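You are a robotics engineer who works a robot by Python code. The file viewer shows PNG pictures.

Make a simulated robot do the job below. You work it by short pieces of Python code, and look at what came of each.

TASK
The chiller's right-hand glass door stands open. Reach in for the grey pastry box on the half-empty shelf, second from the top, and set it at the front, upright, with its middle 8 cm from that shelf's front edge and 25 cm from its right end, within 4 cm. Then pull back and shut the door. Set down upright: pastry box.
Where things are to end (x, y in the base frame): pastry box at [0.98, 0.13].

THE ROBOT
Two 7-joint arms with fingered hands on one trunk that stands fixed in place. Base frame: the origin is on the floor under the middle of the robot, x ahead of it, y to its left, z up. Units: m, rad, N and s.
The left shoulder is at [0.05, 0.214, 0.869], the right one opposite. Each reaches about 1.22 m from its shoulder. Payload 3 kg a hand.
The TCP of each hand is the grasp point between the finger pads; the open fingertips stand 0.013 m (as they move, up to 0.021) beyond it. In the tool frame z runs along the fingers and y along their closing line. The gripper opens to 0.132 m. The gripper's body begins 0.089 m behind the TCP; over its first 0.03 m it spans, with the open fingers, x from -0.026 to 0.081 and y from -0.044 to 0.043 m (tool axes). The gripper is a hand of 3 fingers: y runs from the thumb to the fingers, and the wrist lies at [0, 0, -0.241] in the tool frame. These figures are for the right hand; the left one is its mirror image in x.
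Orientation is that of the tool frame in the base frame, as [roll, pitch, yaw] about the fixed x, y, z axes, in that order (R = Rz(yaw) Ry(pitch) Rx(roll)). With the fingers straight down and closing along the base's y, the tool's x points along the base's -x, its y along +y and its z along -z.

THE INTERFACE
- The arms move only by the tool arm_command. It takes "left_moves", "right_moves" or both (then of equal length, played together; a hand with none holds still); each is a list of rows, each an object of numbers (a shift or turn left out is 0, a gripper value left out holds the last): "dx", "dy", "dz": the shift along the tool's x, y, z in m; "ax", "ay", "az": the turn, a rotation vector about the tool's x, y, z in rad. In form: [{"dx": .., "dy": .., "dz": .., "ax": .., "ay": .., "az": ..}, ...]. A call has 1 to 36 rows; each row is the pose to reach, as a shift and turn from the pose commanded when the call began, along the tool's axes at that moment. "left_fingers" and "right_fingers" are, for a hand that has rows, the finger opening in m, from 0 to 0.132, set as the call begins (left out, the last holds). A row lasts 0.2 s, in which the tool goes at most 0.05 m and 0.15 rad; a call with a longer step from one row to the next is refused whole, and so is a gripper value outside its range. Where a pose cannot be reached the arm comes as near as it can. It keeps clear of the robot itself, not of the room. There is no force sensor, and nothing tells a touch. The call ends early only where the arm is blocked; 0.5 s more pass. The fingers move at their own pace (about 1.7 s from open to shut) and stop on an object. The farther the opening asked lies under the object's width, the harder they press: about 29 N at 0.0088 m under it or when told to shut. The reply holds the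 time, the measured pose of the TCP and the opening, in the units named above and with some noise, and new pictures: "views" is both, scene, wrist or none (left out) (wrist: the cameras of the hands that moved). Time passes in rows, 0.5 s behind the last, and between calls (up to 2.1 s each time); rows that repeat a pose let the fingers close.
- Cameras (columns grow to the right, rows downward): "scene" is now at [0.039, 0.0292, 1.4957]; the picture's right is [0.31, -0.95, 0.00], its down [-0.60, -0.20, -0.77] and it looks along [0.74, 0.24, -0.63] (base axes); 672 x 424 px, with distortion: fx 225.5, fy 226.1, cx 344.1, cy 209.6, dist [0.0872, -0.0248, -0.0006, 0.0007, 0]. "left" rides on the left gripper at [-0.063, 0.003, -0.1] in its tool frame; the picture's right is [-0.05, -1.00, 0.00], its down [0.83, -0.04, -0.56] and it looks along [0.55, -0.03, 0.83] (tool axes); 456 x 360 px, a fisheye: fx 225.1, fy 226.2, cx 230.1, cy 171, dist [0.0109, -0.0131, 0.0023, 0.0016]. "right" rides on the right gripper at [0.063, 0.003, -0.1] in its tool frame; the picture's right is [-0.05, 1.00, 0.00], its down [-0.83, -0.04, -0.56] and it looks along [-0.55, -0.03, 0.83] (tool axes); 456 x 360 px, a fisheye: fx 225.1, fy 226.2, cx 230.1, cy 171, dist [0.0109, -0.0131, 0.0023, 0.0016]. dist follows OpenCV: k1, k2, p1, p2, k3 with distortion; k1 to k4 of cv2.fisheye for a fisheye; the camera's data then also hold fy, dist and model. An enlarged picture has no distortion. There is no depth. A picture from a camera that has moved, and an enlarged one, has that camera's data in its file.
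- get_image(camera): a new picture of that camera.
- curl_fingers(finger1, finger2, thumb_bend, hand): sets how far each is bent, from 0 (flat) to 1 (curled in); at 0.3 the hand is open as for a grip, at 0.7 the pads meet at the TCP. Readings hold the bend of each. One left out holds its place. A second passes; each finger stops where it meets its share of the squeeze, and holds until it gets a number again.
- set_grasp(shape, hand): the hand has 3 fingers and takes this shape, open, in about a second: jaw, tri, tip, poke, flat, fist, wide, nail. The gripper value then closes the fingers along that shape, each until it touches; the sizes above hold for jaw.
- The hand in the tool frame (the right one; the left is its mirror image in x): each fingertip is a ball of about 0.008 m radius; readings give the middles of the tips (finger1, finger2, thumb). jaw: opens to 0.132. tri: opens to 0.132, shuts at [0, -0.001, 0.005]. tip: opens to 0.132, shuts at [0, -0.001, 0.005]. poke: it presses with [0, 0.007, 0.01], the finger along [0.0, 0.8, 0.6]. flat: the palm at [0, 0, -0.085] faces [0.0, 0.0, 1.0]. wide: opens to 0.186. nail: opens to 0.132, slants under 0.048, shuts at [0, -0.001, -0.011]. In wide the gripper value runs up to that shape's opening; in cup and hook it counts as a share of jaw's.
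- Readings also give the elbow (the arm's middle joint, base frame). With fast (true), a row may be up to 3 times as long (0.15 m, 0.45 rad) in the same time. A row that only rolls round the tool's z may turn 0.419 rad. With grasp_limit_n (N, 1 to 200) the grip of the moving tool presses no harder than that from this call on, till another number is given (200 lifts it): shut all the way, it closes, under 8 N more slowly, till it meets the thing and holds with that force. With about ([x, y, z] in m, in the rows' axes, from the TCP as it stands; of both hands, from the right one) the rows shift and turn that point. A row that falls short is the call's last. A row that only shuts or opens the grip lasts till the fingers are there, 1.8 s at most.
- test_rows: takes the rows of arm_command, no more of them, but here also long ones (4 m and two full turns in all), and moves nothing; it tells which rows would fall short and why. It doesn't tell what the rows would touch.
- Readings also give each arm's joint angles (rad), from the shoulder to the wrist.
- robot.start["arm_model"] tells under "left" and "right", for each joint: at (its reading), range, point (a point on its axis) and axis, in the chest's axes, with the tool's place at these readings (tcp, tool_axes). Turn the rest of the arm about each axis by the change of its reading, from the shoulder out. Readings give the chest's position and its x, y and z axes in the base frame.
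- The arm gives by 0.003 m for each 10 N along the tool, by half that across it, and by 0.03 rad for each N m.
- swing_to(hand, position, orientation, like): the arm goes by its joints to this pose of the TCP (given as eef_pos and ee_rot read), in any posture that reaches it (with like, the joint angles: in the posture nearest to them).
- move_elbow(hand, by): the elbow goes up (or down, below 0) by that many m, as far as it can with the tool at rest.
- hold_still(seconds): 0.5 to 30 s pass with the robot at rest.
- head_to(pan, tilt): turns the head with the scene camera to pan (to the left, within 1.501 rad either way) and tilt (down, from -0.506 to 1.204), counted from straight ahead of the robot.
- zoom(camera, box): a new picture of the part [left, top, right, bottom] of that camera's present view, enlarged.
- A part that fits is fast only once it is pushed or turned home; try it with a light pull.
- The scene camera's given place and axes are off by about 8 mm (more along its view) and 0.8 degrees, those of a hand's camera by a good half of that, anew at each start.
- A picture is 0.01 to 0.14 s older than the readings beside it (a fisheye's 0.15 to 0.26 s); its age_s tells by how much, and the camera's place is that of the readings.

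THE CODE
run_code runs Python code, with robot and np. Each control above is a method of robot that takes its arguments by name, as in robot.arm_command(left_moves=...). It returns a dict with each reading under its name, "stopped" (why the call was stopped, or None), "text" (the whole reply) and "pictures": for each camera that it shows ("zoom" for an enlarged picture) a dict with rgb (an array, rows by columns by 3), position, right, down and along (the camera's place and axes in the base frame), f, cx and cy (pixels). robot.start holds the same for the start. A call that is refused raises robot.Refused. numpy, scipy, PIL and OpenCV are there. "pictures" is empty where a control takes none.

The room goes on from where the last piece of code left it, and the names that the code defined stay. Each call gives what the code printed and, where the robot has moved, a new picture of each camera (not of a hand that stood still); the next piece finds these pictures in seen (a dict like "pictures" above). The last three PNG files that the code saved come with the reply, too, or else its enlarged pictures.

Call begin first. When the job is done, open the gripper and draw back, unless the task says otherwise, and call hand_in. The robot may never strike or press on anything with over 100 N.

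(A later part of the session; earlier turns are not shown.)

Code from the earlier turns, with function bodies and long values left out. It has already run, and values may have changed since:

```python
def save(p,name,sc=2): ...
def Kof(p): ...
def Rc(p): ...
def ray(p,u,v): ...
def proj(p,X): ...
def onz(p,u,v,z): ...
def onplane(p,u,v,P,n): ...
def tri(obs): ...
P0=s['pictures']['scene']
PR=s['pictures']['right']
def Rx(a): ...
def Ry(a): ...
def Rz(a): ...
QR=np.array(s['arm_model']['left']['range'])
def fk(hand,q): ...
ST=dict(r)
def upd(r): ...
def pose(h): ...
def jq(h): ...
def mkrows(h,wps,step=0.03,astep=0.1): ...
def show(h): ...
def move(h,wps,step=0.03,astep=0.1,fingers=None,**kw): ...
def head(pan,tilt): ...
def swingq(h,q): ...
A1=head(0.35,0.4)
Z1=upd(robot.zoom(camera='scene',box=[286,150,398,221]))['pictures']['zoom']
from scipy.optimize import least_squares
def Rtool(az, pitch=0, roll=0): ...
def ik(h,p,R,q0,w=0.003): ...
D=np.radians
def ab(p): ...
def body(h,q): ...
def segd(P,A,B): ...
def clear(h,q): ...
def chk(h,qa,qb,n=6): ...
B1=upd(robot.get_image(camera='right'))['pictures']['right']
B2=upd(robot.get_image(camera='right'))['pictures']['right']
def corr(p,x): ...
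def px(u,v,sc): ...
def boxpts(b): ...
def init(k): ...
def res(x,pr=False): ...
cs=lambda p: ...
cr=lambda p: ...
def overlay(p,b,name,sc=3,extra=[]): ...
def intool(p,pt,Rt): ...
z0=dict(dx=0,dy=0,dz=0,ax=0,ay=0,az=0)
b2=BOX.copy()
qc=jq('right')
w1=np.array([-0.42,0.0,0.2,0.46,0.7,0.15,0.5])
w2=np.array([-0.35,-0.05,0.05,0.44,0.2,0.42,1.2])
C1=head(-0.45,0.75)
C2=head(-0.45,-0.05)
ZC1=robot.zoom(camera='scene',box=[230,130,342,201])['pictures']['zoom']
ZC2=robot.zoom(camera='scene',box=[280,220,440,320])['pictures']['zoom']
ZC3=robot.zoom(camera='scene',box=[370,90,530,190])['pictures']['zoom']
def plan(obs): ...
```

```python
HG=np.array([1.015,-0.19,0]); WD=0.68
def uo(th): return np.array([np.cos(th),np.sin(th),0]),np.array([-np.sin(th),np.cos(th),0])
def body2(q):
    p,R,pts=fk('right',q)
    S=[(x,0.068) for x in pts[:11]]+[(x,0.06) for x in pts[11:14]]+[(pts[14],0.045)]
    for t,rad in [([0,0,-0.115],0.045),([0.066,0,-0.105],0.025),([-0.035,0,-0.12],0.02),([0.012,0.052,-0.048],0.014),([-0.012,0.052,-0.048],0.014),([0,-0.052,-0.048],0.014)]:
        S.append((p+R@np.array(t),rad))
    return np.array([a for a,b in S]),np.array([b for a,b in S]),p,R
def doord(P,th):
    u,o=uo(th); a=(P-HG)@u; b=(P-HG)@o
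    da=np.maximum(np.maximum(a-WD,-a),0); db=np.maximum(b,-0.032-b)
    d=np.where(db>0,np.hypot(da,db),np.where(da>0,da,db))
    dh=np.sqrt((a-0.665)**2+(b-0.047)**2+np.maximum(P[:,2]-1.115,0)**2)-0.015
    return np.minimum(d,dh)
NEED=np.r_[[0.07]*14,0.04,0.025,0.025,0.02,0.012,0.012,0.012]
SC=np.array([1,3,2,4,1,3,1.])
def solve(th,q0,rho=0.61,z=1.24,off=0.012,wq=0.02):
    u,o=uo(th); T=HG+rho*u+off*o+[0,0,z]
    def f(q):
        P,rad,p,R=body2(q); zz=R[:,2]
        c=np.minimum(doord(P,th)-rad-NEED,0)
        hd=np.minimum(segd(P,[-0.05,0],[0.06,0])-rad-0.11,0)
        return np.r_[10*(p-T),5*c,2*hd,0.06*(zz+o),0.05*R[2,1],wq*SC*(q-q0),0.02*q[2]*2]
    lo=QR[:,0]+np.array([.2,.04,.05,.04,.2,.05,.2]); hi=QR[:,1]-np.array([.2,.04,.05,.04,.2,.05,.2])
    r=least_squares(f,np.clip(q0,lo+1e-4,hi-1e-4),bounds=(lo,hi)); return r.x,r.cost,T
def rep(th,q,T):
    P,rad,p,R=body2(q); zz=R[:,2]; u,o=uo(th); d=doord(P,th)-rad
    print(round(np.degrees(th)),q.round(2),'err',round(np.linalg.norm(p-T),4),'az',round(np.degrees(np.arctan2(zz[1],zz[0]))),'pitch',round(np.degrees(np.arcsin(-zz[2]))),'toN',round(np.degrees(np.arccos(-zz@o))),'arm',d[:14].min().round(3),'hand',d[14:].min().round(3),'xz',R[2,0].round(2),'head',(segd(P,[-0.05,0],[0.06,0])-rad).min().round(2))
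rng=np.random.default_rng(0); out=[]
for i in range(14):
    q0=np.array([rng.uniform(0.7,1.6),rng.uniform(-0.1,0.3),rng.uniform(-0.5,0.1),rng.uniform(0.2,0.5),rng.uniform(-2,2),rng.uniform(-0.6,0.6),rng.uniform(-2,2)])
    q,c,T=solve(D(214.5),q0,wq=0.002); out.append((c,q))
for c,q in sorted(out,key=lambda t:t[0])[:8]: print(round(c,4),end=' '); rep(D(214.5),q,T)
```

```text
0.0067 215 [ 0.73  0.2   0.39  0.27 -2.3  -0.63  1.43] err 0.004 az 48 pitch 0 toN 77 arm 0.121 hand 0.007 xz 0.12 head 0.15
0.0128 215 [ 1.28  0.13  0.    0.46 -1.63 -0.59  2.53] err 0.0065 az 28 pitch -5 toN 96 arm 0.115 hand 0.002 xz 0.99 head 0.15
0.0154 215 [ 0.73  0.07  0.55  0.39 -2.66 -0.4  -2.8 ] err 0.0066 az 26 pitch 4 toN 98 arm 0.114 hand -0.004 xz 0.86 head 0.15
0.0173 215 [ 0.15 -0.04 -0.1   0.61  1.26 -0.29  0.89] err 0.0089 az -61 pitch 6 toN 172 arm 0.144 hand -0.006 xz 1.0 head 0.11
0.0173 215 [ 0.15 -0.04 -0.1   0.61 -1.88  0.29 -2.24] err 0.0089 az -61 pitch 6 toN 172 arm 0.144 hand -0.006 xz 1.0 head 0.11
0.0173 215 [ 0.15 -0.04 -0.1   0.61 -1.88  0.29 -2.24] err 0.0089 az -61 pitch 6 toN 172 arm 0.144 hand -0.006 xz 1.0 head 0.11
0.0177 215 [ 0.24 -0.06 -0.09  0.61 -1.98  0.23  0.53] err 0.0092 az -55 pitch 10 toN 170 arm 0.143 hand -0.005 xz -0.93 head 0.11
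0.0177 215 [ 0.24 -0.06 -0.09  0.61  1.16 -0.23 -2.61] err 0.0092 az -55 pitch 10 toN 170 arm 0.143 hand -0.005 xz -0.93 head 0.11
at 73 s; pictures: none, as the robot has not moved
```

```python
NEED=np.r_[[0.06]*14,0.03,0.02,0.02,0.015,0.004,0.004,0.004]
def solve(th,q0,rho=0.62,z=1.24,off=0.006,wq=0.01):
    u,o=uo(th); T=HG+rho*u+off*o+[0,0,z]
    def f(q):
        P,rad,p,R=body2(q); zz=R[:,2]
        c=np.minimum(doord(P,th)-rad-NEED,0)
        hd=np.minimum(segd(P,[-0.05,0],[0.06,0])-rad-0.10,0)
        tip=p+0.005*zz
        return np.r_[10*(tip-T-0.002*o)*np.array([1,1,0.1]),5*c,2*hd,0.12*(zz+o),wq*SC*(q-q0),0.01*q[2]*2]
    lo=QR[:,0]+np.array([.2,.03,.05,.03,.2,.04,.2]); hi=QR[:,1]-np.array([.2,.03,.05,.03,.2,.04,.2])
    r=least_squares(f,np.clip(q0,lo+1e-4,hi-1e-4),bounds=(lo,hi)); return r.x,r.cost,T
def rep(th,q,T):
    P,rad,p,R=body2(q); zz=R[:,2]; u,o=uo(th); d=doord(P,th)-rad
    print(round(np.degrees(th)),q.round(2),'p',p.round(3),'az',round(np.degrees(np.arctan2(zz[1],zz[0]))),'pit',round(np.degrees(np.arcsin(-zz[2]))),'toN',round(np.degrees(np.arccos(-zz@o))),'arm',d[:14].min().round(3),'hand',d[14:].min().round(3),'xz',R[2,0].round(2),'head',(segd(P,[-0.05,0],[0.06,0])-rad).min().round(2))
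for q0 in ([-0.6,0.05,0,0.4,0,0.05,1.57],[-0.5,0.05,0.1,0.45,1.0,0.2,0.5],[-0.5,0.05,0.1,0.45,-1.5,-0.2,1.5]):
    q=np.array(q0,float); print()
    for t in np.arange(133.5,215,3):
        q,c,T=solve(D(t),q,wq=0.03)
        if round(t-133.5)%9==0: rep(D(t),q,T)
```

```text
134 [-0.71  0.03  0.03  0.54 -0.08 -0.18  1.57] p [0.579 0.251 1.244] az 43 pit 7 toN 7 arm 0.188 hand 0.046 xz 0.99 head 0.1
142 [-0.48 -0.04  0.07  0.62 -0.6  -0.24  1.57] p [0.515 0.177 1.243] az 52 pit 4 toN 4 arm 0.181 hand 0.046 xz 0.96 head 0.15
152 [-0.05 -0.07  0.11  0.62 -1.49 -0.32  1.57] p [0.464 0.094 1.246] az 66 pit 7 toN 9 arm 0.192 hand 0.038 xz 0.67 head 0.15
160 [ 0.35 -0.05  0.15  0.62 -1.87 -0.45  1.57] p [0.427 0.005 1.243] az 74 pit 4 toN 5 arm 0.184 hand 0.042 xz 0.64 head 0.14
170 [ 0.64 -0.01  0.17  0.59 -2.11 -0.56  1.57] p [ 0.403 -0.09   1.24 ] az 79 pit 0 toN 1 arm 0.171 hand 0.047 xz 0.66 head 0.14
178 [ 0.7   0.06  0.23  0.5  -2.35 -0.64  1.57] p [ 0.395 -0.187  1.239] az 87 pit 0 toN 2 arm 0.17 hand 0.046 xz 0.58 head 0.15
188 [ 0.61  0.09  0.48  0.43 -2.66 -0.64  1.57] p [ 0.401 -0.284  1.238] az 83 pit -2 toN 15 arm 0.156 hand 0.039 xz 0.35 head 0.15
197 [ 0.66  0.11  0.53  0.38 -2.66 -0.64  1.57] p [ 0.421 -0.378  1.236] az 70 pit -4 toN 37 arm 0.141 hand 0.024 xz 0.3 head 0.15
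206 [ 0.6   0.14  0.55  0.31 -2.63 -0.64  1.57] p [ 0.456 -0.468  1.235] az 58 pit -2 toN 57 arm 0.142 hand 0.011 xz 0.24 head 0.15
215 [ 0.73  0.2   0.41  0.27 -2.35 -0.64  1.43] p [ 0.506 -0.552  1.231] az 49 pit 1 toN 76 arm 0.131 hand 0.002 xz 0.12 head 0.15

134 [-0.83  0.02  0.15  0.5   0.47 -0.12  0.5 ] p [0.579 0.251 1.246] az 41 pit 13 toN 14 arm 0.187 hand 0.041 xz 0.91 head 0.14
142 [-0.51 -0.04  0.25  0.62 -0.44 -0.2   0.5 ] p [0.515 0.177 1.243] az 51 pit 4 toN 4 arm 0.181 hand 0.044 xz 0.61 head 0.15
152 [-0.09 -0.07  0.27  0.62 -1.64 -0.22  0.5 ] p [0.464 0.094 1.246] az 65 pit 8 toN 8 arm 0.192 hand 0.039 xz -0.3 head 0.15
160 [ 0.33 -0.04  0.27  0.62 -2.02 -0.39  0.5 ] p [0.427 0.005 1.243] az 74 pit 4 toN 5 arm 0.184 hand 0.044 xz -0.41 head 0.14
170 [ 0.61 -0.    0.26  0.59 -2.22 -0.51  0.5 ] p [ 0.403 -0.09   1.24 ] az 79 pit 0 toN 1 arm 0.171 hand 0.047 xz -0.4 head 0.15
178 [ 0.68  0.07  0.25  0.5  -2.37 -0.64  0.5 ] p [ 0.395 -0.187  1.24 ] az 87 pit 0 toN 1 arm 0.17 hand 0.046 xz -0.46 head 0.15
188 [ 0.61  0.09  0.48  0.43 -2.66 -0.64  0.5 ] p [ 0.401 -0.284  1.238] az 83 pit -2 toN 15 arm 0.156 hand 0.035 xz -0.65 head 0.15
197 [ 0.66  0.11  0.53  0.38 -2.66 -0.64  0.5 ] p [ 0.421 -0.378  1.236] az 70 pit -4 toN 37 arm 0.141 hand 0.012 xz -0.69 head 0.15
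206 [ 0.61  0.14  0.58  0.32 -2.6  -0.64 -0.02] p [ 0.455 -0.469  1.237] az 58 pit -7 toN 58 arm 0.133 hand 0.0 xz -0.96 head 0.15
215 [ 0.62  0.21  0.55  0.3  -2.28 -0.64  0.85] p [ 0.504 -0.552  1.241] az 48 pit -18 toN 78 arm 0.117 hand -0.003 xz -0.35 head 0.15

134 [-0.58  0.04  0.05  0.53 -0.62 -0.21  1.5 ] p [0.579 0.25  1.243] az 53 pit 5 toN 11 arm 0.19 hand 0.036 xz 0.89 head 0.13
142 [-0.47 -0.04  0.06  0.62 -0.63 -0.25  1.5 ] p [0.515 0.177 1.243] az 52 pit 4 toN 4 arm 0.181 hand 0.045 xz 0.92 head 0.14
152 [-0.04 -0.07  0.1   0.62 -1.48 -0.33  1.5 ] p [0.464 0.094 1.246] az 66 pit 7 toN 9 arm 0.192 hand 0.039 xz 0.61 head 0.15
160 [ 0.36 -0.05  0.14  0.62 -1.86 -0.46  1.5 ] p [0.427 0.005 1.243] az 74 pit 4 toN 5 arm 0.184 hand 0.042 xz 0.59 head 0.14
170 [ 0.65 -0.01  0.16  0.59 -2.1  -0.56  1.5 ] p [ 0.403 -0.09   1.24 ] az 79 pit 0 toN 1 arm 0.171 hand 0.047 xz 0.61 head 0.14
178 [ 0.7   0.06  0.23  0.5  -2.35 -0.64  1.5 ] p [ 0.395 -0.187  1.239] az 87 pit 0 toN 2 arm 0.169 hand 0.046 xz 0.52 head 0.15
188 [ 0.61  0.09  0.48  0.43 -2.66 -0.64  1.5 ] p [ 0.401 -0.284  1.238] az 83 pit -2 toN 15 arm 0.156 hand 0.04 xz 0.28 head 0.15
197 [ 0.66  0.11  0.53  0.38 -2.66 -0.64  1.5 ] p [ 0.421 -0.378  1.236] az 70 pit -4 toN 37 arm 0.141 hand 0.026 xz 0.23 head 0.15
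206 [ 0.6   0.14  0.55  0.31 -2.63 -0.64  1.5 ] p [ 0.456 -0.468  1.235] az 58 pit -2 toN 57 arm 0.142 hand 0.014 xz 0.17 head 0.15
215 [ 0.73  0.2   0.41  0.27 -2.35 -0.64  1.43] p [ 0.506 -0.552  1.231] az 49 pit 1 toN 76 arm 0.131 hand 0.002 xz 0.12 head 0.15
at 73 s; pictures: none, as the robot has not moved
```

```python
THS=[133.5,142,150,160,170,178,188,197,205,214.5,225]; AZS=[44,50,56,62,66,67,65,60,55,48,44]
def push_pose(t,gap=0.0,rho=0.615,z=1.24,hg=None):
    hg=HG if hg is None else hg
    th=D(t); u,o=uo(th); R=Rtool(D(np.interp(t,THS,AZS)),D(4),np.pi/2)
    tipsT=np.array([[0.012,0.008,0.005],[-0.012,0.008,0.005],[0,-0.009,0.004]])
    ext=(-(tipsT@R.T)@o).max()+0.008
    return hg+rho*u+(ext+gap)*o+[0,0,z],R
q=np.array([0.73,0.2,0.41,0.27,0.79,0.62,-1.7])
p,R=push_pose(214.5,0.05); qS,e=ik('right',p,R,q,w=0.002); print(e); rep(D(214.5),qS,p); q=qS
for t in list(np.arange(214.5,133,-9)):
    p,R=push_pose(t); q,e=ik('right',p,R,q,w=0.002); print(round(e,4),end=' '); rep(D(t),q,p)
DE=(HG+WD*uo(D(214.5))[0])[:2]
def chk2(qa,qb,t=214.5,n=7):
    o_=[]
    for s_ in np.linspace(0,1,n):
        q=np.array(qa)*(1-s_)+np.array(qb)*s_; P,rad=body('right',q)
        o_.append((float((doord(P,D(t))-rad).min().round(3)),float((segd(P,[-0.05,0],[0.06,0])-rad).min().round(2))))
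    print(fk('right',qb)[0],o_)
WAY=[np.array(w) for w in ([0.0,-0.07,0,0.42,0,0.64,0.3],[0.45,-0.07,0,0.42,0,0.64,-0.5],[0.9,-0.07,0,0.42,0,0.64,-1.3],[1.3,-0.02,0.05,0.38,0.2,0.62,-1.6],[1.15,0.12,0.3,0.3,0.6,0.6,-1.7])]
qa=jq('right')
for w in WAY+[qS]: chk2(qa,w); qa=w
```

```text
8.576250416536326e-05
215 [0.9  0.27 0.23 0.21 1.11 0.67 1.39] p [ 0.548 -0.597  1.24 ] az 48 pit 4 toN 77 arm 0.151 hand 0.051 xz 0.0 head 0.15
0.0 215 [0.92 0.21 0.24 0.28 1.   0.64 1.28] p [ 0.52  -0.555  1.24 ] az 48 pit 4 toN 77 arm 0.126 hand 0.007 xz -0.0 head 0.15
0.0 206 [0.95 0.16 0.25 0.36 0.88 0.64 1.17] p [ 0.469 -0.473  1.24 ] az 55 pit 4 toN 61 arm 0.14 hand 0.021 xz -0.0 head 0.15
0.0 197 [0.98 0.1  0.25 0.43 0.8  0.63 1.09] p [ 0.431 -0.384  1.24 ] az 60 pit 4 toN 46 arm 0.156 hand 0.033 xz -0.0 head 0.15
0.0 188 [0.97 0.05 0.25 0.5  0.79 0.6  1.02] p [ 0.408 -0.288  1.24 ] az 65 pit 4 toN 33 arm 0.163 hand 0.041 xz -0.0 head 0.15
0.0 178 [ 0.9  -0.01  0.23  0.57  0.87  0.55  0.96] p [ 0.4  -0.19  1.24] az 67 pit 4 toN 22 arm 0.168 hand 0.044 xz -0.0 head 0.14
0.0 170 [ 0.74 -0.07  0.21  0.63  1.06  0.48  0.91] p [ 0.408 -0.093  1.24 ] az 66 pit 4 toN 14 arm 0.172 hand 0.044 xz -0.0 head 0.13
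0.0121 160 [ 0.36 -0.1   0.08  0.65  1.49  0.43  0.87] p [0.436 0.    1.246] az 63 pit 5 toN 9 arm 0.182 hand 0.043 xz -0.0 head 0.13
0.0098 152 [-0.11 -0.09  0.14  0.65  1.93  0.27  0.61] p [0.473 0.092 1.245] az 58 pit 5 toN 6 arm 0.181 hand 0.039 xz -0.0 head 0.15
0.0 142 [-0.49 -0.04 -0.    0.62  2.57  0.26  0.4 ] p [0.519 0.174 1.24 ] az 50 pit 4 toN 5 arm 0.179 hand 0.043 xz -0.0 head 0.12
0.0009 134 [-0.53  0.02 -0.32  0.54  2.86  0.26  0.85] p [0.583 0.247 1.24 ] az 44 pit 4 toN 4 arm 0.181 hand 0.043 xz -0.0 head -0.02
[ 0.2877 -0.2137  1.1708] [(0.328, 0.15), (0.317, 0.15), (0.304, 0.15), (0.292, 0.15), (0.281, 0.15), (0.271, 0.15), (0.262, 0.15)]
[ 0.2641 -0.3171  1.1708] [(0.262, 0.15), (0.244, 0.14), (0.227, 0.14), (0.211, 0.13), (0.197, 0.13), (0.184, 0.13), (0.172, 0.12)]
[ 0.1978 -0.3999  1.1708] [(0.172, 0.12), (0.162, 0.12), (0.154, 0.11), (0.15, 0.11), (0.15, 0.11), (0.154, 0.1), (0.161, 0.1)]
[ 0.2065 -0.498   1.1843] [(0.161, 0.1), (0.161, 0.1), (0.165, 0.11), (0.173, 0.11), (0.172, 0.12), (0.163, 0.13), (0.157, 0.13)]
[ 0.3551 -0.6266  1.248 ] [(0.157, 0.13), (0.123, 0.15), (0.092, 0.15), (0.065, 0.15), (0.047, 0.15), (0.045, 0.15), (0.061, 0.15)]
[ 0.5482 -0.5966  1.24  ] [(0.061, 0.15), (0.06, 0.15), (0.056, 0.15), (0.021, 0.15), (-0.022, 0.15), (0.015, 0.15), (0.036, 0.15)]
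at 73 s; pictures: none, as the robot has not moved
```

```python
PIT=[15,19,22,22,19,15,10,7,5,4,4]
def push_pose(t,gap=0.0,rho=0.615,z=1.26,hg=None):
    hg=HG if hg is None else hg
    th=D(t); u,o=uo(th); R=Rtool(D(np.interp(t,THS,AZS)),D(np.interp(t,THS,PIT)),np.pi/2)
    tipsT=np.array([[0.012,0.008,0.005],[-0.012,0.008,0.005],[0,-0.009,0.004]])
    ext=(-(tipsT@R.T)@o).max()+0.008
    return hg+rho*u+(ext+gap)*o+[0,0,z],R
q=np.array([0.9,0.25,0.25,0.22,1.0,0.62,1.3])
p,R=push_pose(214.5,0.06); R=Rz(D(-8))@R; qS,e=ik('right',p,R,q,w=0.002); print(e); rep(D(214.5),qS,p); q=qS
for t in list(np.arange(214.5,133,-9)):
    p,R=push_pose(t); q,e=ik('right',p,R,q,w=0.002); print(round(e,4),end=' '); rep(D(t),q,p)
WAY=[np.array(w) for w in ([0.0,-0.07,0,0.42,0,0.64,1.4],[0.5,-0.07,0,0.42,0,0.64,1.4],[1.0,-0.07,0,0.42,0,0.64,1.4],[1.45,-0.02,0.05,0.38,0.2,0.62,1.4],[1.4,0.12,0.2,0.3,0.6,0.6,1.4],[1.15,0.24,0.23,0.22,1.0,0.62,1.4])]
qa=jq('right')
for w in WAY+[qS]: chk2(qa,w); qa=w
```

```text
3.6954751373886233e-06
215 [0.87 0.23 0.26 0.24 1.05 0.61 1.39] p [ 0.554 -0.605  1.26 ] az 40 pit 4 toN 85 arm 0.143 hand 0.059 xz 0.0 head 0.15
0.0 215 [0.87 0.21 0.27 0.27 0.98 0.65 1.34] p [ 0.52  -0.555  1.26 ] az 48 pit 4 toN 77 arm 0.126 hand 0.007 xz -0.0 head 0.15
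0.0 206 [0.91 0.15 0.28 0.34 0.85 0.64 1.24] p [ 0.469 -0.473  1.26 ] az 55 pit 5 toN 61 arm 0.14 hand 0.022 xz -0.0 head 0.15
0.0 197 [0.93 0.09 0.27 0.41 0.77 0.63 1.18] p [ 0.431 -0.383  1.26 ] az 60 pit 7 toN 47 arm 0.154 hand 0.034 xz -0.0 head 0.15
0.0 188 [0.91 0.03 0.25 0.47 0.75 0.6  1.15] p [ 0.408 -0.288  1.26 ] az 65 pit 10 toN 34 arm 0.167 hand 0.035 xz -0.0 head 0.15
0.0 178 [ 0.82 -0.04  0.21  0.53  0.82  0.55  1.17] p [ 0.4   -0.189  1.26 ] az 67 pit 15 toN 26 arm 0.173 hand 0.032 xz -0.0 head 0.13
0.0 170 [ 0.6  -0.1   0.14  0.56  0.97  0.48  1.25] p [ 0.408 -0.092  1.26 ] az 66 pit 19 toN 23 arm 0.176 hand 0.028 xz -0.0 head 0.12
0.0 160 [ 0.22 -0.13  0.04  0.57  1.21  0.39  1.35] p [0.43  0.001 1.26 ] az 62 pit 22 toN 23 arm 0.177 hand 0.026 xz -0.0 head 0.13
0.0 152 [-0.18 -0.11 -0.06  0.56  1.49  0.28  1.43] p [0.467 0.09  1.26 ] az 57 pit 22 toN 22 arm 0.178 hand 0.026 xz -0.0 head 0.12
0.0 142 [-0.42 -0.06 -0.15  0.54  1.85  0.19  1.38] p [0.518 0.173 1.26 ] az 50 pit 19 toN 19 arm 0.183 hand 0.029 xz -0.0 head 0.06
0.0 134 [-0.48  0.01 -0.25  0.48  2.24  0.15  1.3 ] p [0.581 0.246 1.26 ] az 44 pit 15 toN 15 arm 0.187 hand 0.033 xz -0.0 head 0.01
[ 0.2877 -0.2137  1.1708] [(0.328, 0.15), (0.317, 0.15), (0.304, 0.15), (0.292, 0.15), (0.281, 0.15), (0.271, 0.15), (0.262, 0.15)]
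[ 0.2586 -0.3277  1.1708] [(0.262, 0.15), (0.242, 0.14), (0.223, 0.14), (0.206, 0.13), (0.191, 0.13), (0.177, 0.12), (0.165, 0.12)]
[ 0.1784 -0.4137  1.1708] [(0.165, 0.12), (0.155, 0.11), (0.15, 0.11), (0.15, 0.11), (0.154, 0.1), (0.163, 0.1), (0.176, 0.1)]
[ 0.1622 -0.5182  1.1843] [(0.176, 0.1), (0.182, 0.1), (0.193, 0.11), (0.204, 0.11), (0.208, 0.12), (0.203, 0.13), (0.203, 0.13)]
[ 0.2768 -0.6736  1.2223] [(0.203, 0.13), (0.174, 0.15), (0.151, 0.15), (0.135, 0.15), (0.129, 0.15), (0.136, 0.15), (0.152, 0.15)]
[ 0.4348 -0.7301  1.2403] [(0.152, 0.15), (0.141, 0.15), (0.133, 0.15), (0.129, 0.15), (0.128, 0.15), (0.13, 0.15), (0.122, 0.15)]
[ 0.5539 -0.6049  1.26  ] [(0.122, 0.15), (0.098, 0.15), (0.076, 0.15), (0.058, 0.15), (0.047, 0.15), (0.045, 0.15), (0.051, 0.15)]
at 73 s; pictures: none, as the robot has not moved
```

```python
upd(robot.arm_command(right_moves=[z0]*2,right_fingers=0.0))
for w in WAY:
    swingq('right',w); P,rad=body('right',jq('right')); print('  door clearance',(doord(P,D(214.5))-rad).min().round(3))
print(ST['right_fingertips'])
E1=head(-0.6,0.45); save(E1,'e1.png')
E2=upd(robot.get_image(camera='right'))['pictures']['right']; save(E2,'e2.png',3)
```

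```text
right pos [0.2877, -0.2131, 1.171] rot [-3.097, 0.24, 0.178] open 0.0 q [-0.012, -0.072, 0.01, 0.421, -0.014, 0.639, 1.415] stopped None
  door clearance 0.263
right pos [0.2582, -0.3287, 1.1714] rot [-3.098, 0.249, -0.325] open 0.0 q [0.485, -0.07, 0.01, 0.419, -0.017, 0.641, 1.419] stopped None
  door clearance 0.165
right pos [0.1792, -0.414, 1.1714] rot [-3.093, 0.24, -0.821] open 0.0 q [0.998, -0.07, 0.005, 0.421, -0.003, 0.639, 1.403] stopped None
  door clearance 0.177
right pos [0.1629, -0.5187, 1.1832] rot [-2.817, 0.116, -1.203] open 0.0 q [1.431, -0.019, 0.061, 0.38, 0.178, 0.62, 1.415] stopped None
  door clearance 0.203
right pos [0.2762, -0.6744, 1.2221] rot [-2.149, 0.002, -1.259] open 0.0 q [1.363, 0.119, 0.223, 0.297, 0.559, 0.597, 1.417] stopped None
  door clearance 0.151
right pos [0.4348, -0.7294, 1.2396] rot [-1.772, -0.024, -1.118] open 0.0 q [1.114, 0.239, 0.253, 0.215, 0.963, 0.621, 1.414] stopped None
  door clearance 0.122
[[0.0123, 0.0009, 0.0043], [-0.0113, 0.001, 0.0039], [-0.0003, -0.0033, 0.0023]]
at 94 s; pictures: scene, right, e1.png, e2.png
```

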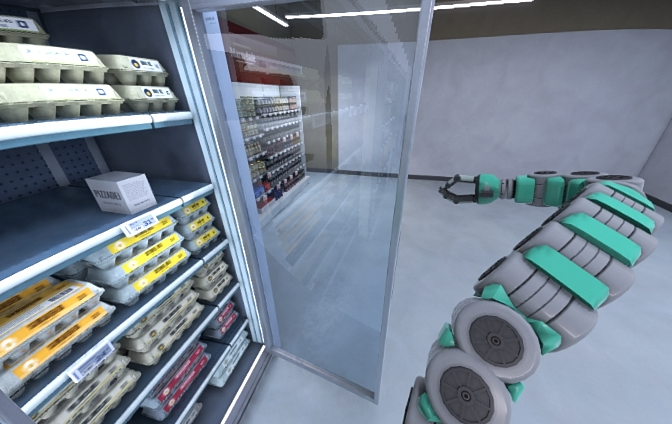

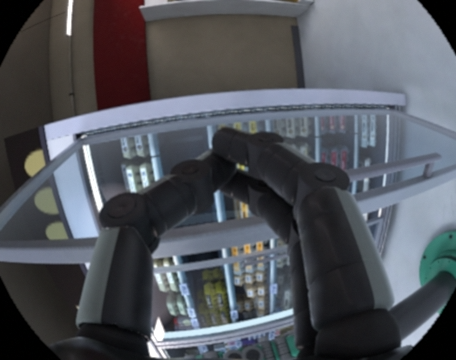

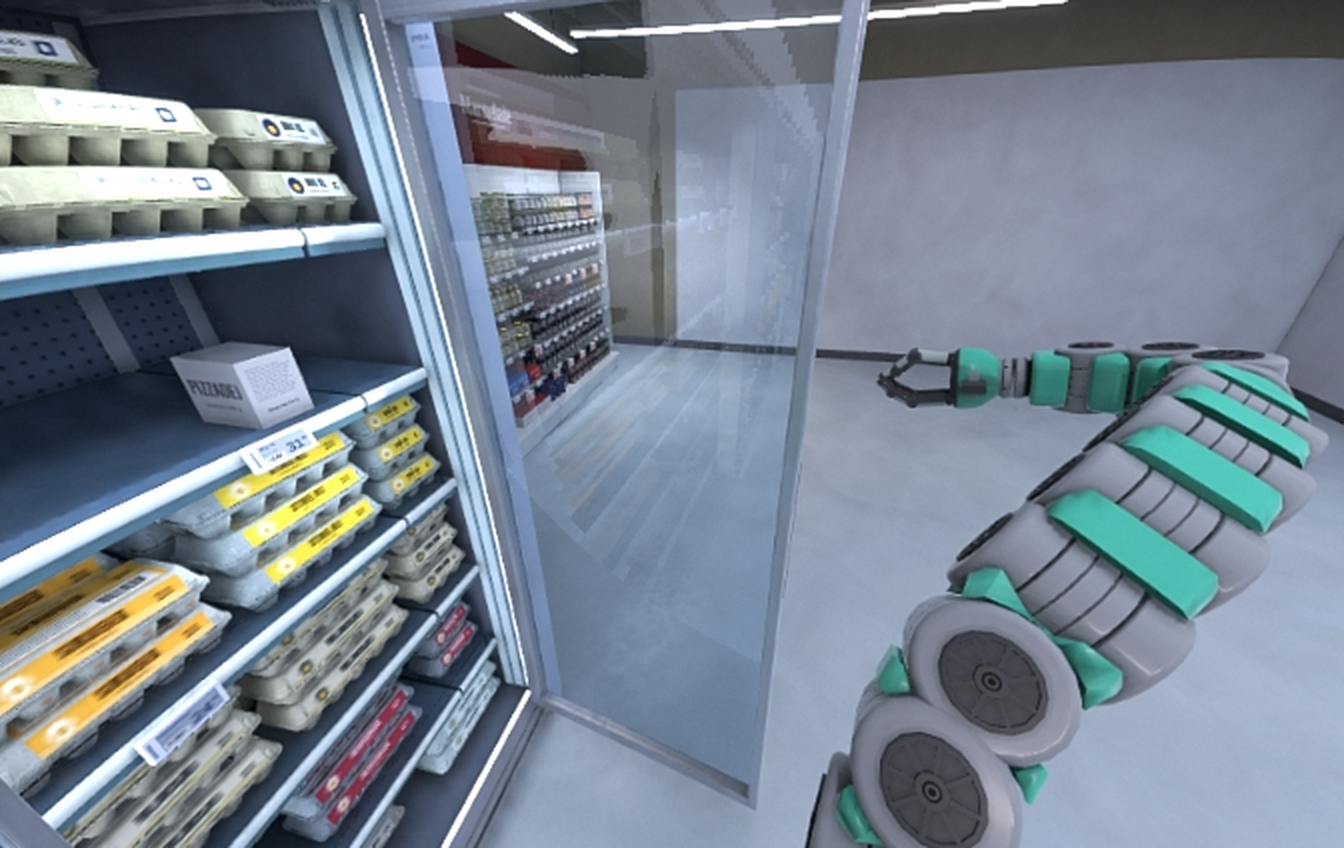

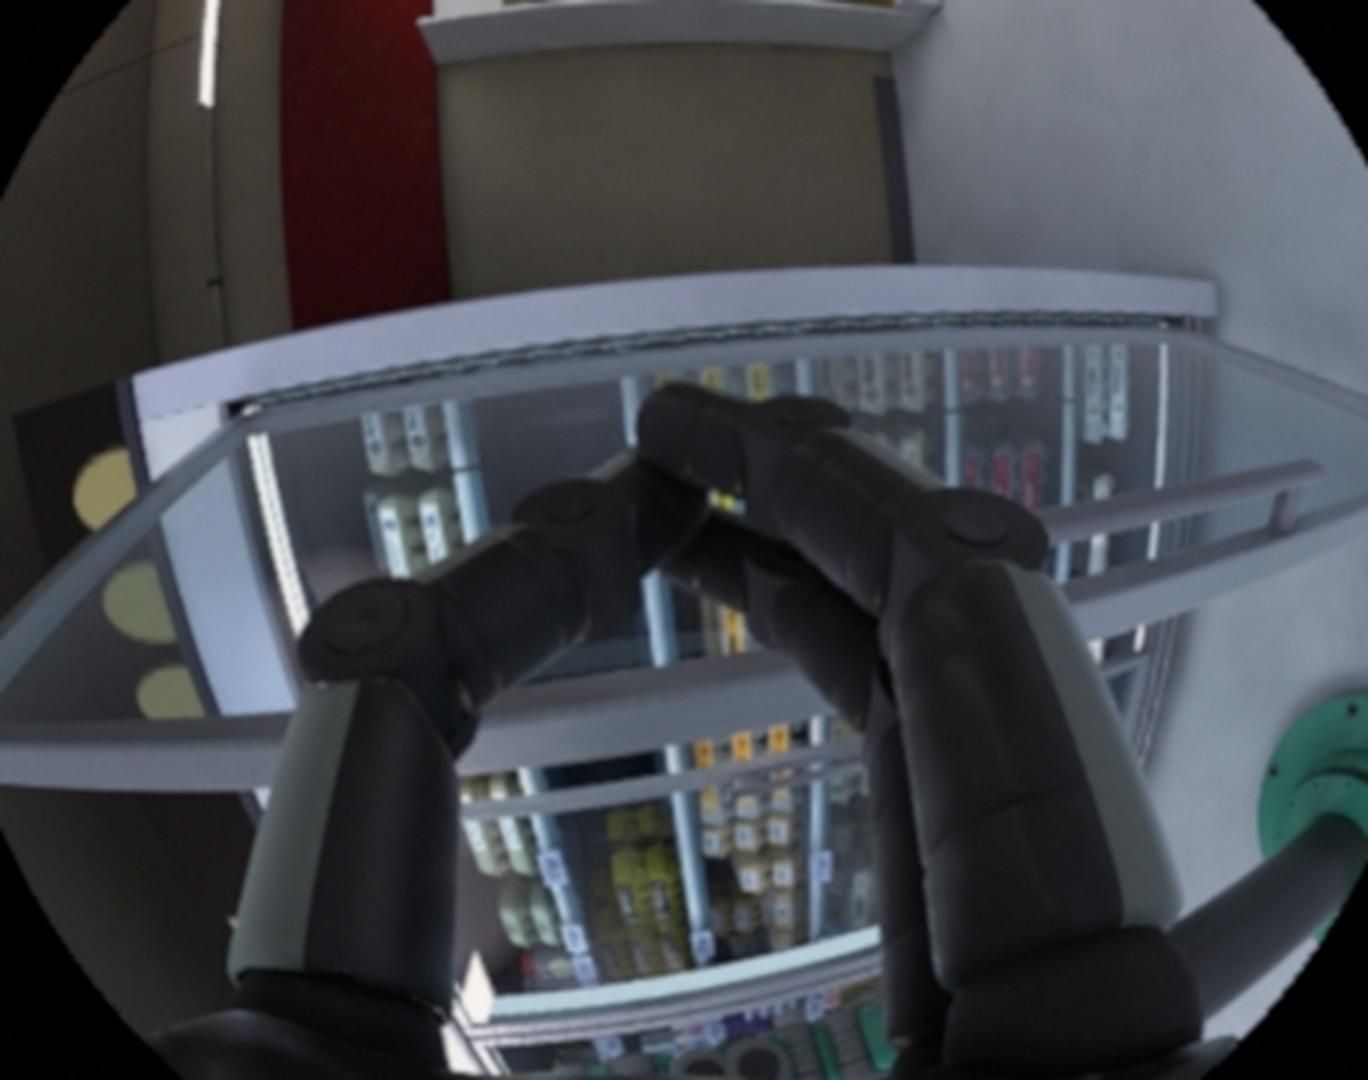

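```python
e2=cr(E2)
print('outer free corner',plan([(e2,*px(620,712,3)),(cs(ZC3),*px(648,490,2))]))
print('inner free corner',plan([(e2,*px(620,755,3)),(cs(ZC3),*px(622,490,2))]))
print('glass edge',plan([(e2,*px(620,672,3)),(cs(ZC3),*px(563,480,2))]))
print('hinge glass edge',plan([(e2,*px(560,380,3)),(cs(ZC1),*px(573,720,2))]))
print('hinge inner corner',plan([(e2,*px(560,358,3)),(cs(ZC1),*px(443,720,2))]))
print('handle bottom',tri([(cs(ZC2),*px(1156,64,2)),(e2,*px(1320,470,3))]))
print('side panel front corner',plan([(e2,*px(620,285,3)),(cs(ZC1),*px(698,400,2))]))
u,o=uo(D(214.5))
for nm,pp in [('ofc',plan([(e2,*px(620,712,3)),(cs(ZC3),*px(648,490,2))])[0]),('glass',plan([(e2,*px(620,672,3)),(cs(ZC3),*px(563,480,2))])[0]),('hglass',plan([(e2,*px(560,380,3)),(cs(ZC1),*px(573,720,2))])[0])]:
    v=np.r_[pp,0]-HG; print(nm,v@u,v@o)
```

```text
outer free corner (array([ 0.4419, -0.5581]), array([0., 0.]))
inner free corner (array([ 0.4297, -0.5304]), array([0., 0.]))
glass edge (array([ 0.4642, -0.5419]), array([-0., -0.]))
hinge glass edge (array([ 0.9594, -0.1983]), array([0., 0.]))
hinge inner corner (array([ 1.0305, -0.166 ]), array([0., 0.]))
handle bottom (array([ 0.4727, -0.595 ,  0.778 ]), [np.float64(0.0020262247098207795), np.float64(0.00202622470982092)])
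side panel front corner (array([ 1.0593, -0.259 ]), array([ 0., -0.]))
ofc 0.6807522939982029 -0.021233418231974503
glass 0.6532515703746705 -0.021916013527741605
hglass 0.05054837383972843 -0.024634121370056
at 94 s; pictures: none, as the robot has not moved
```

```python
HG=np.array([0.992,-0.181,0]); WD=0.666; RHO=0.605
def pp(t,gap=0): return push_pose(t,gap,rho=RHO)
p,R=pp(214.5,0.06)
wps=[(np.array([0.52,-0.66,1.255]),Rz(D(-14))@R),(p,Rz(D(-6))@R),pp(214.5,0.02)]
print(robot.test_rows(right_moves=mkrows('right',wps,0.02,0.06))['text'])
move('right',wps,0.02,0.06); rep(D(214.5),jq('right'),p)
wps=[pp(214.5,0.012),pp(214.5,0.005)]+[pp(t) for t in list(np.arange(214.5,211,-0.5))+list(np.arange(211,203.9,-1))]
print(robot.test_rows(right_moves=mkrows('right',wps))['text'])
move('right',wps); rep(D(204),jq('right'),p)
```

```text
every row is in reach
right fingertips at the last pose, as now bent (base frame): [[0.528, -0.563, 1.26], [0.51, -0.547, 1.26], [0.519, -0.555, 1.264]]
right pos [0.5163, -0.5582, 1.2631] rot [-1.641, -0.004, -0.737] open 0.0 q [0.993, 0.213, 0.188, 0.279, 1.094, 0.656, 1.307] stopped None
215 [0.99 0.21 0.19 0.28 1.09 0.66 1.31] p [ 0.517 -0.558  1.261] az 48 pit 4 toN 77 arm 0.139 hand 0.028 xz 0.0 head 0.15
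every row is in reach
right fingertips at the last pose, as now bent (base frame): [[0.46, -0.449, 1.257], [0.44, -0.436, 1.257], [0.449, -0.443, 1.261]]
right pos [0.4482, -0.4461, 1.257] rot [-1.66, -0.004, -0.601] open 0.0 q [0.97, 0.126, 0.26, 0.377, 0.838, 0.639, 1.185] stopped None
204 [0.97 0.13 0.26 0.38 0.84 0.64 1.18] p [ 0.448 -0.446  1.257] az 55 pit 5 toN 59 arm 0.146 hand 0.025 xz 0.0 head 0.15
at 103 s; pictures: scene, right
```

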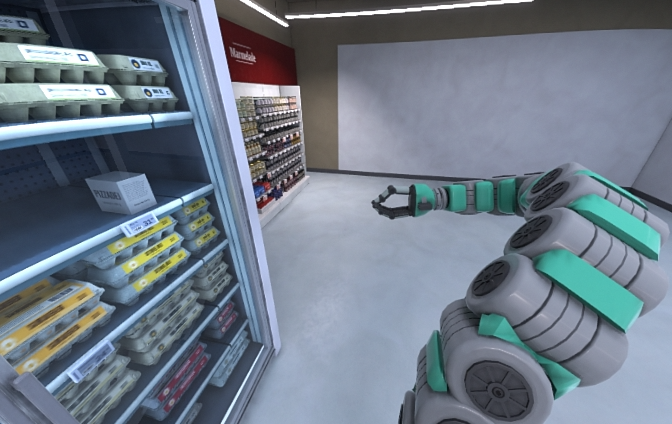

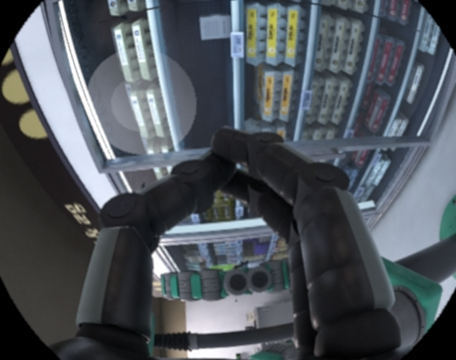

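```python
upd(robot.hold_still(seconds=2))
F1=head(0.35,0.4); save(F1,'f1.png')
ZF1=robot.zoom(camera='scene',box=[250,330,400,424])['pictures']['zoom']; save(ZF1,'zf1.png',2)
ZF2=robot.zoom(camera='scene',box=[270,140,480,290])['pictures']['zoom']; overlay(cs(ZF2),b2,'zf2.png',2)
```

```text
at 111 s; pictures: scene, f1.png, zf1.png, zf2.png
```

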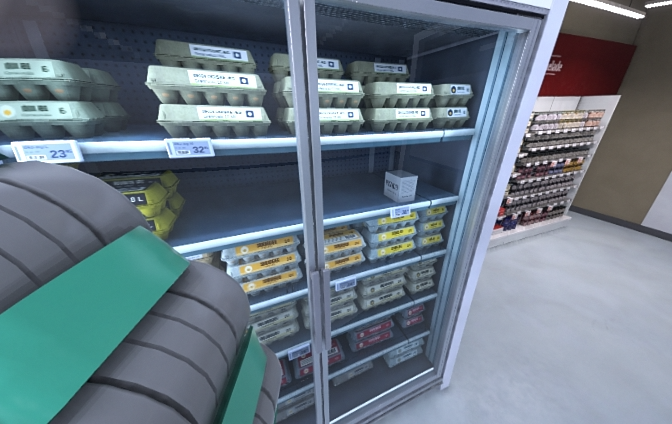

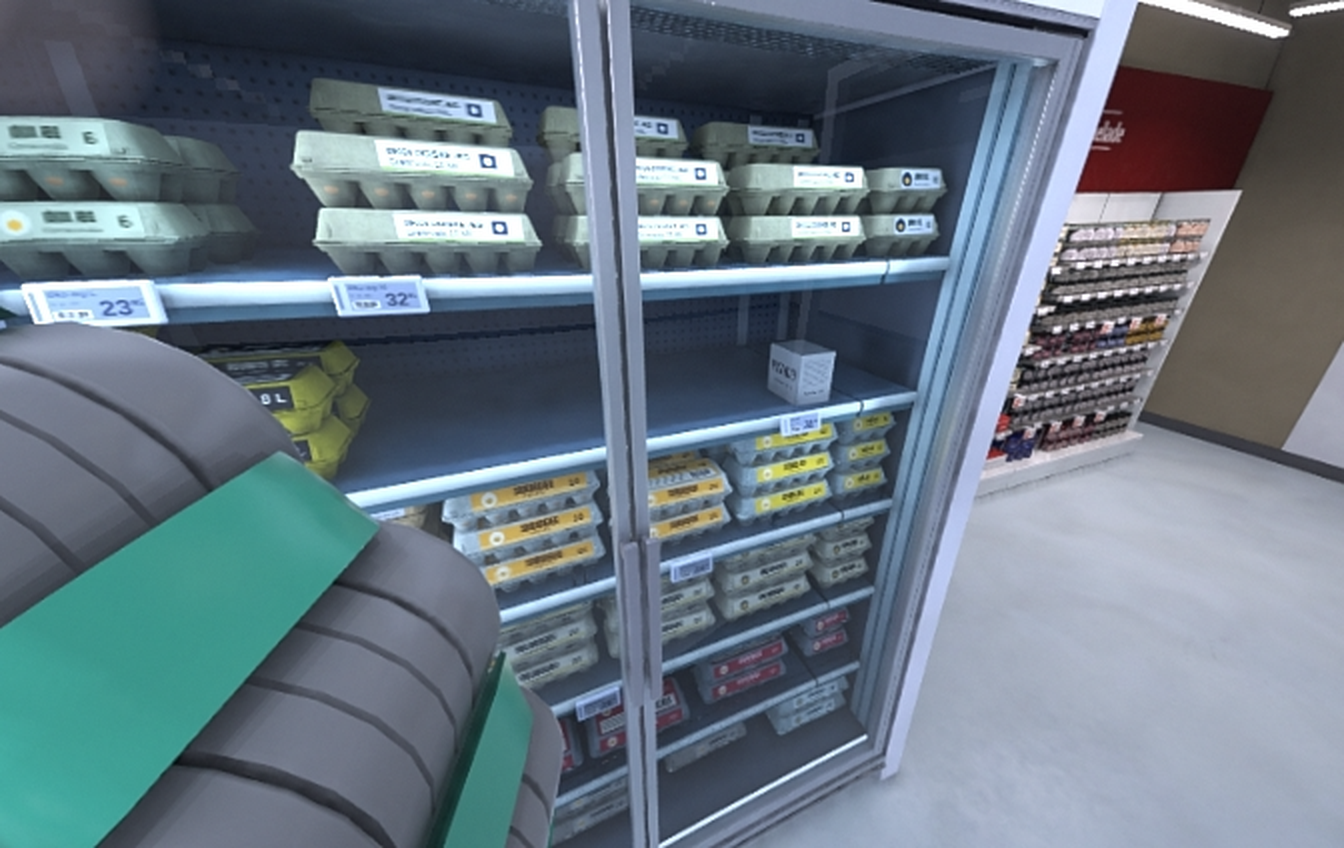

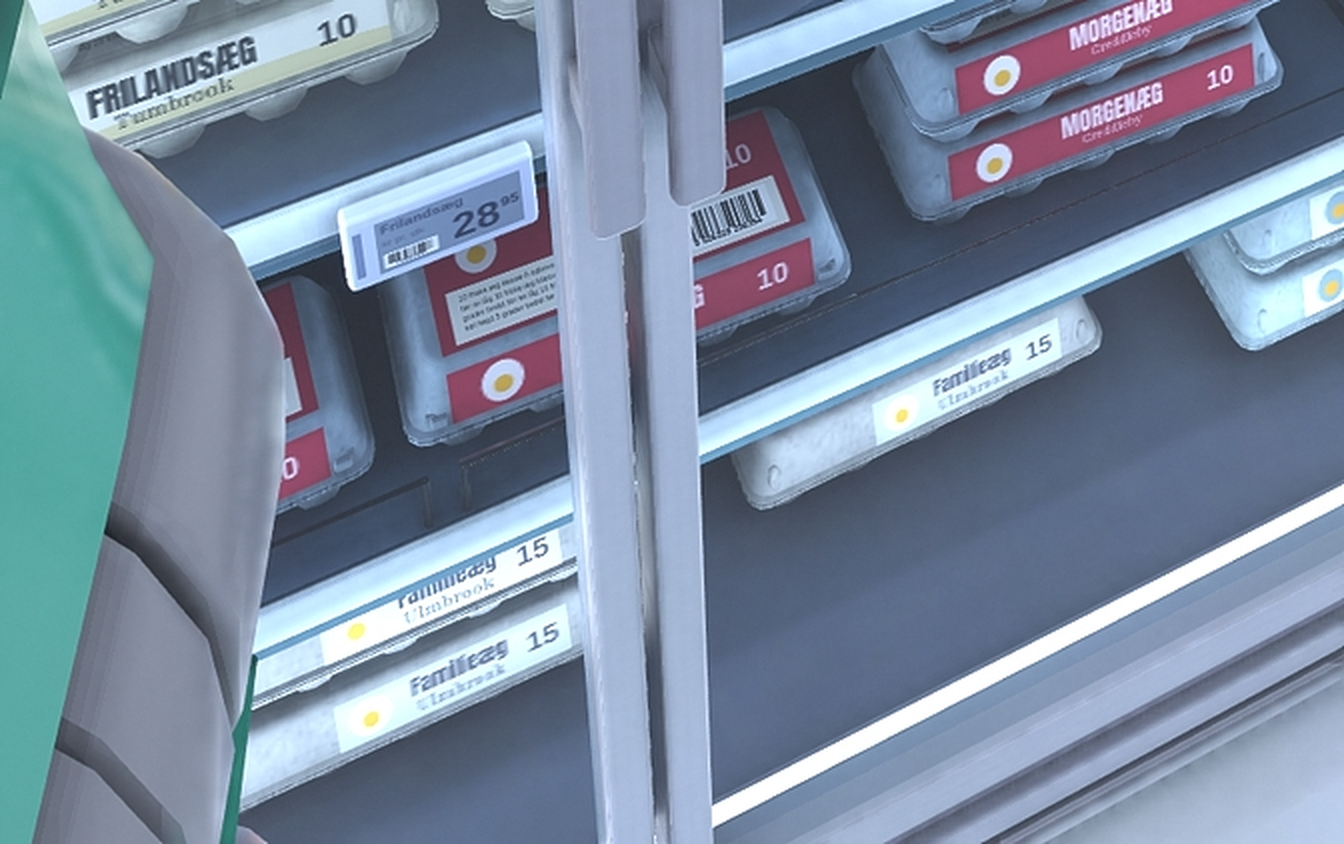

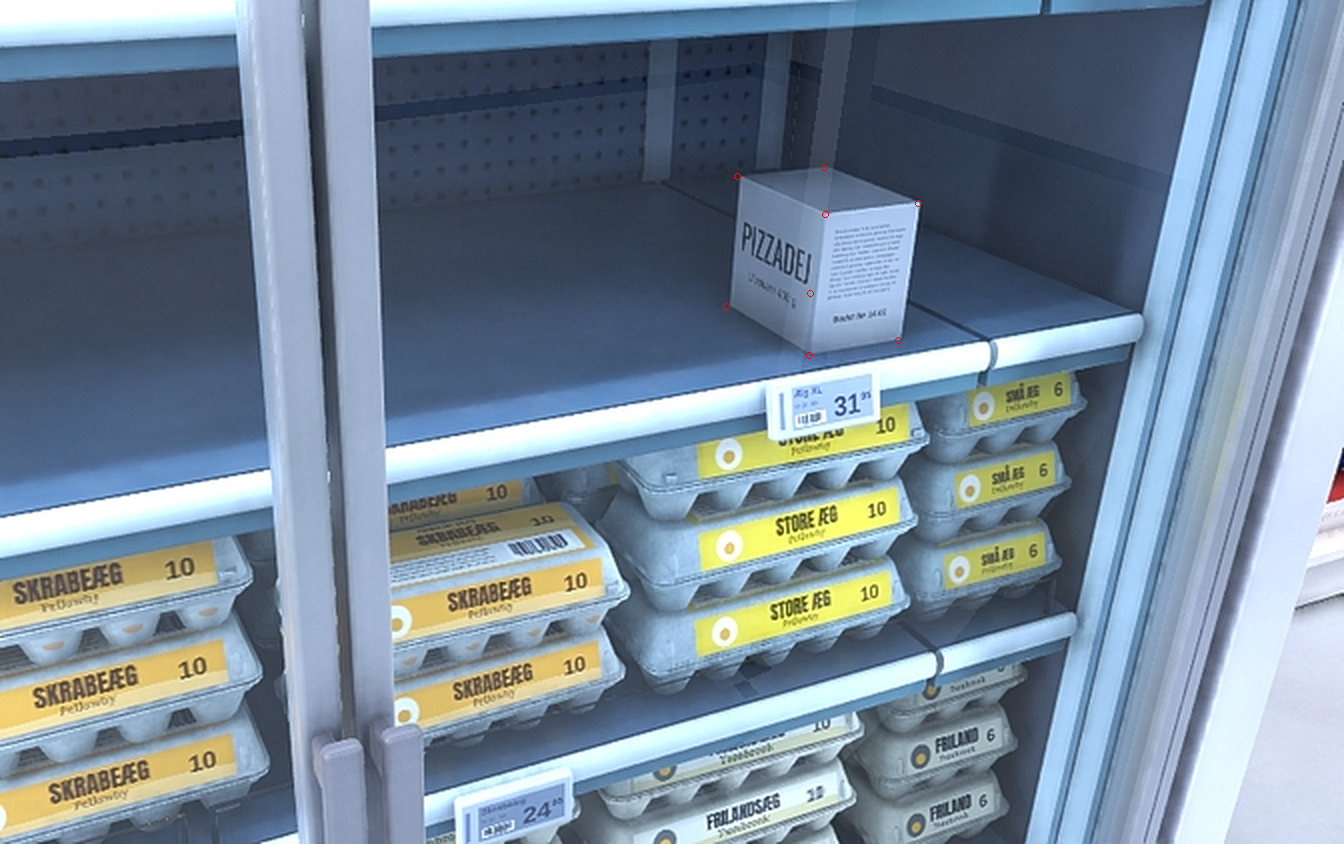

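```python
nn=np.array([0.725,0.688,0])
a=onz(cs(ZF1),*px(617,236,2),0.775); b=onz(cs(ZF1),*px(697,202,2),0.775); print('handle bottoms',a,b,'depth diff',(b-a)@nn)
a=onz(cs(ZF2),*px(341,741,2),1.113); b=onz(cs(ZF2),*px(402,727,2),1.113); print('handle tops',a,b,'depth diff',(b-a)@nn)
head(0.5,0.95)
ZF3=robot.zoom(camera='scene',box=[290,250,450,350])['pictures']['zoom']; save(ZF3,'zf3.png',2)
head(0.45,-0.1)
ZF4=robot.zoom(camera='scene',box=[260,100,420,200])['pictures']['zoom']; save(ZF4,'zf4.png',2)
upd(robot.arm_command(right_moves=[z0]*2,right_fingers=0.132))
swingq('right',[1.1,0.02,0.15,0.4,0.45,0.62,1.3])
G1=head(0.3,0.45)
```

```text
handle bottoms [0.4969 0.2835 0.775 ] [0.5195 0.261  0.775 ] depth diff 0.0009163380774435158
handle tops [0.4931 0.2818 1.113 ] [0.5136 0.2583 1.113 ] depth diff -0.0013827457420648203
right pos [0.3356, -0.4211, 1.1945] rot [-2.312, 0.097, -0.697] open 0.1306 q [1.105, 0.019, 0.147, 0.401, 0.456, 0.62, 1.295] stopped None
at 122 s; pictures: scene, right, zf3.png, zf4.png
```

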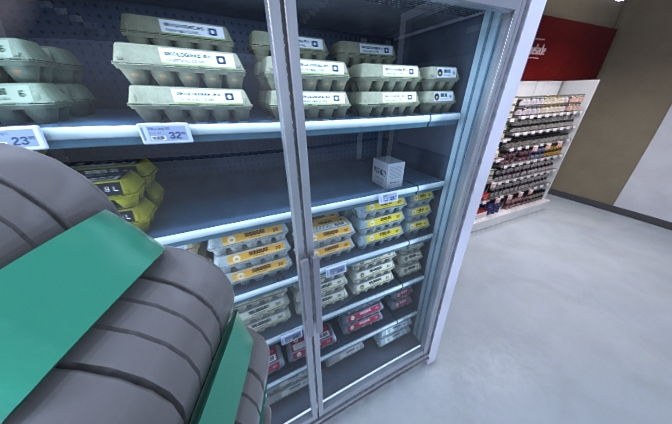

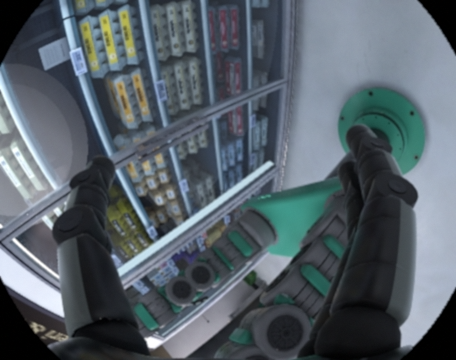

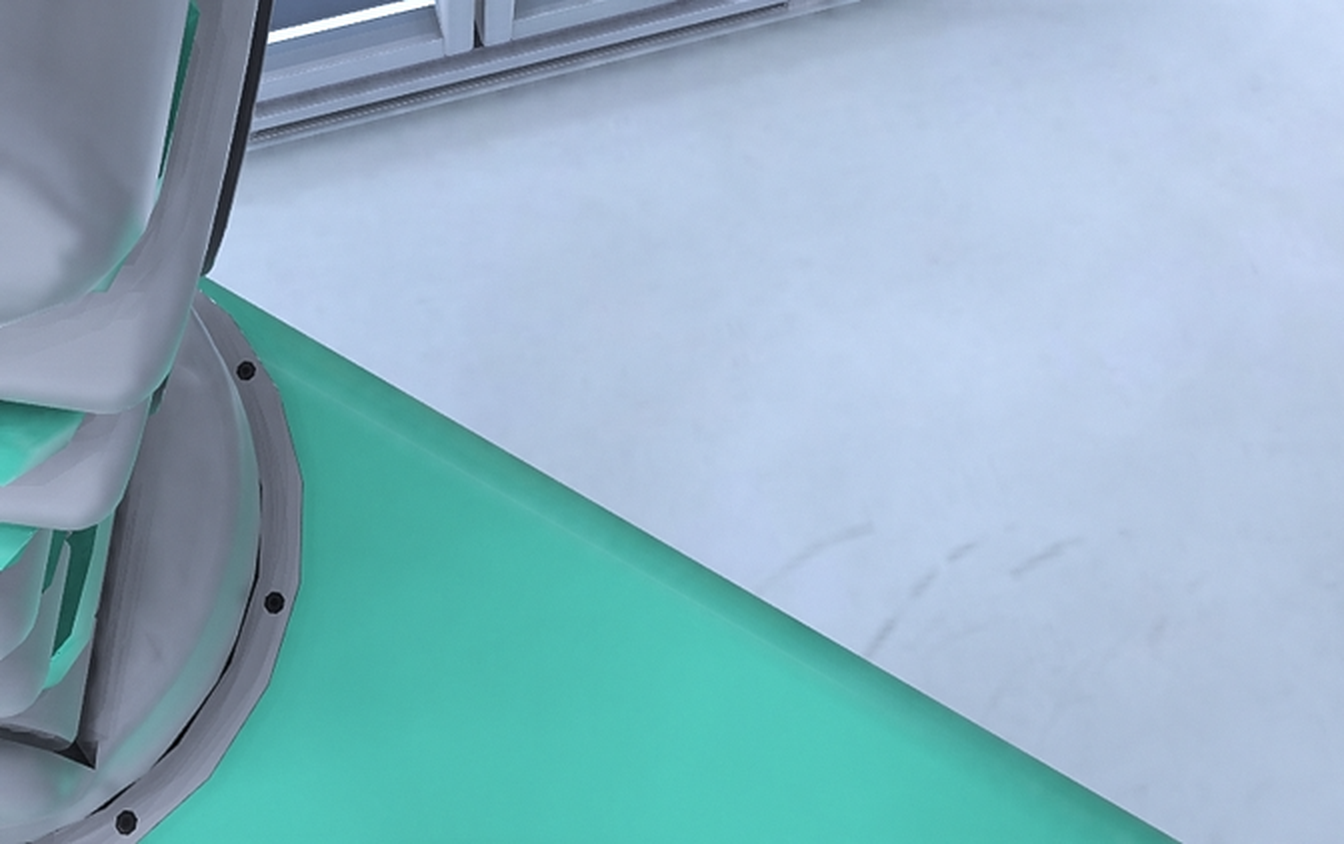

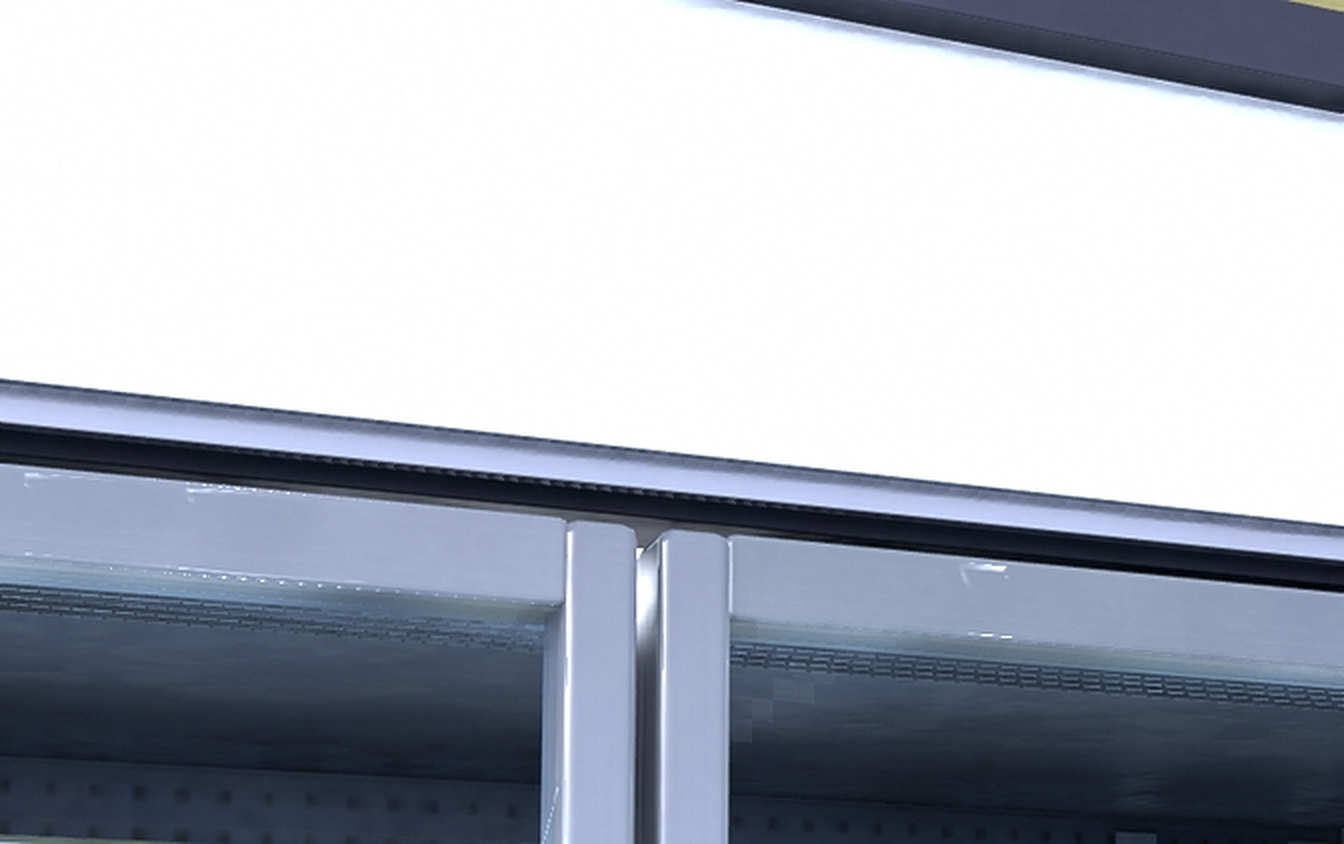

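Request:
hand_in()

```text
Handed in.
```

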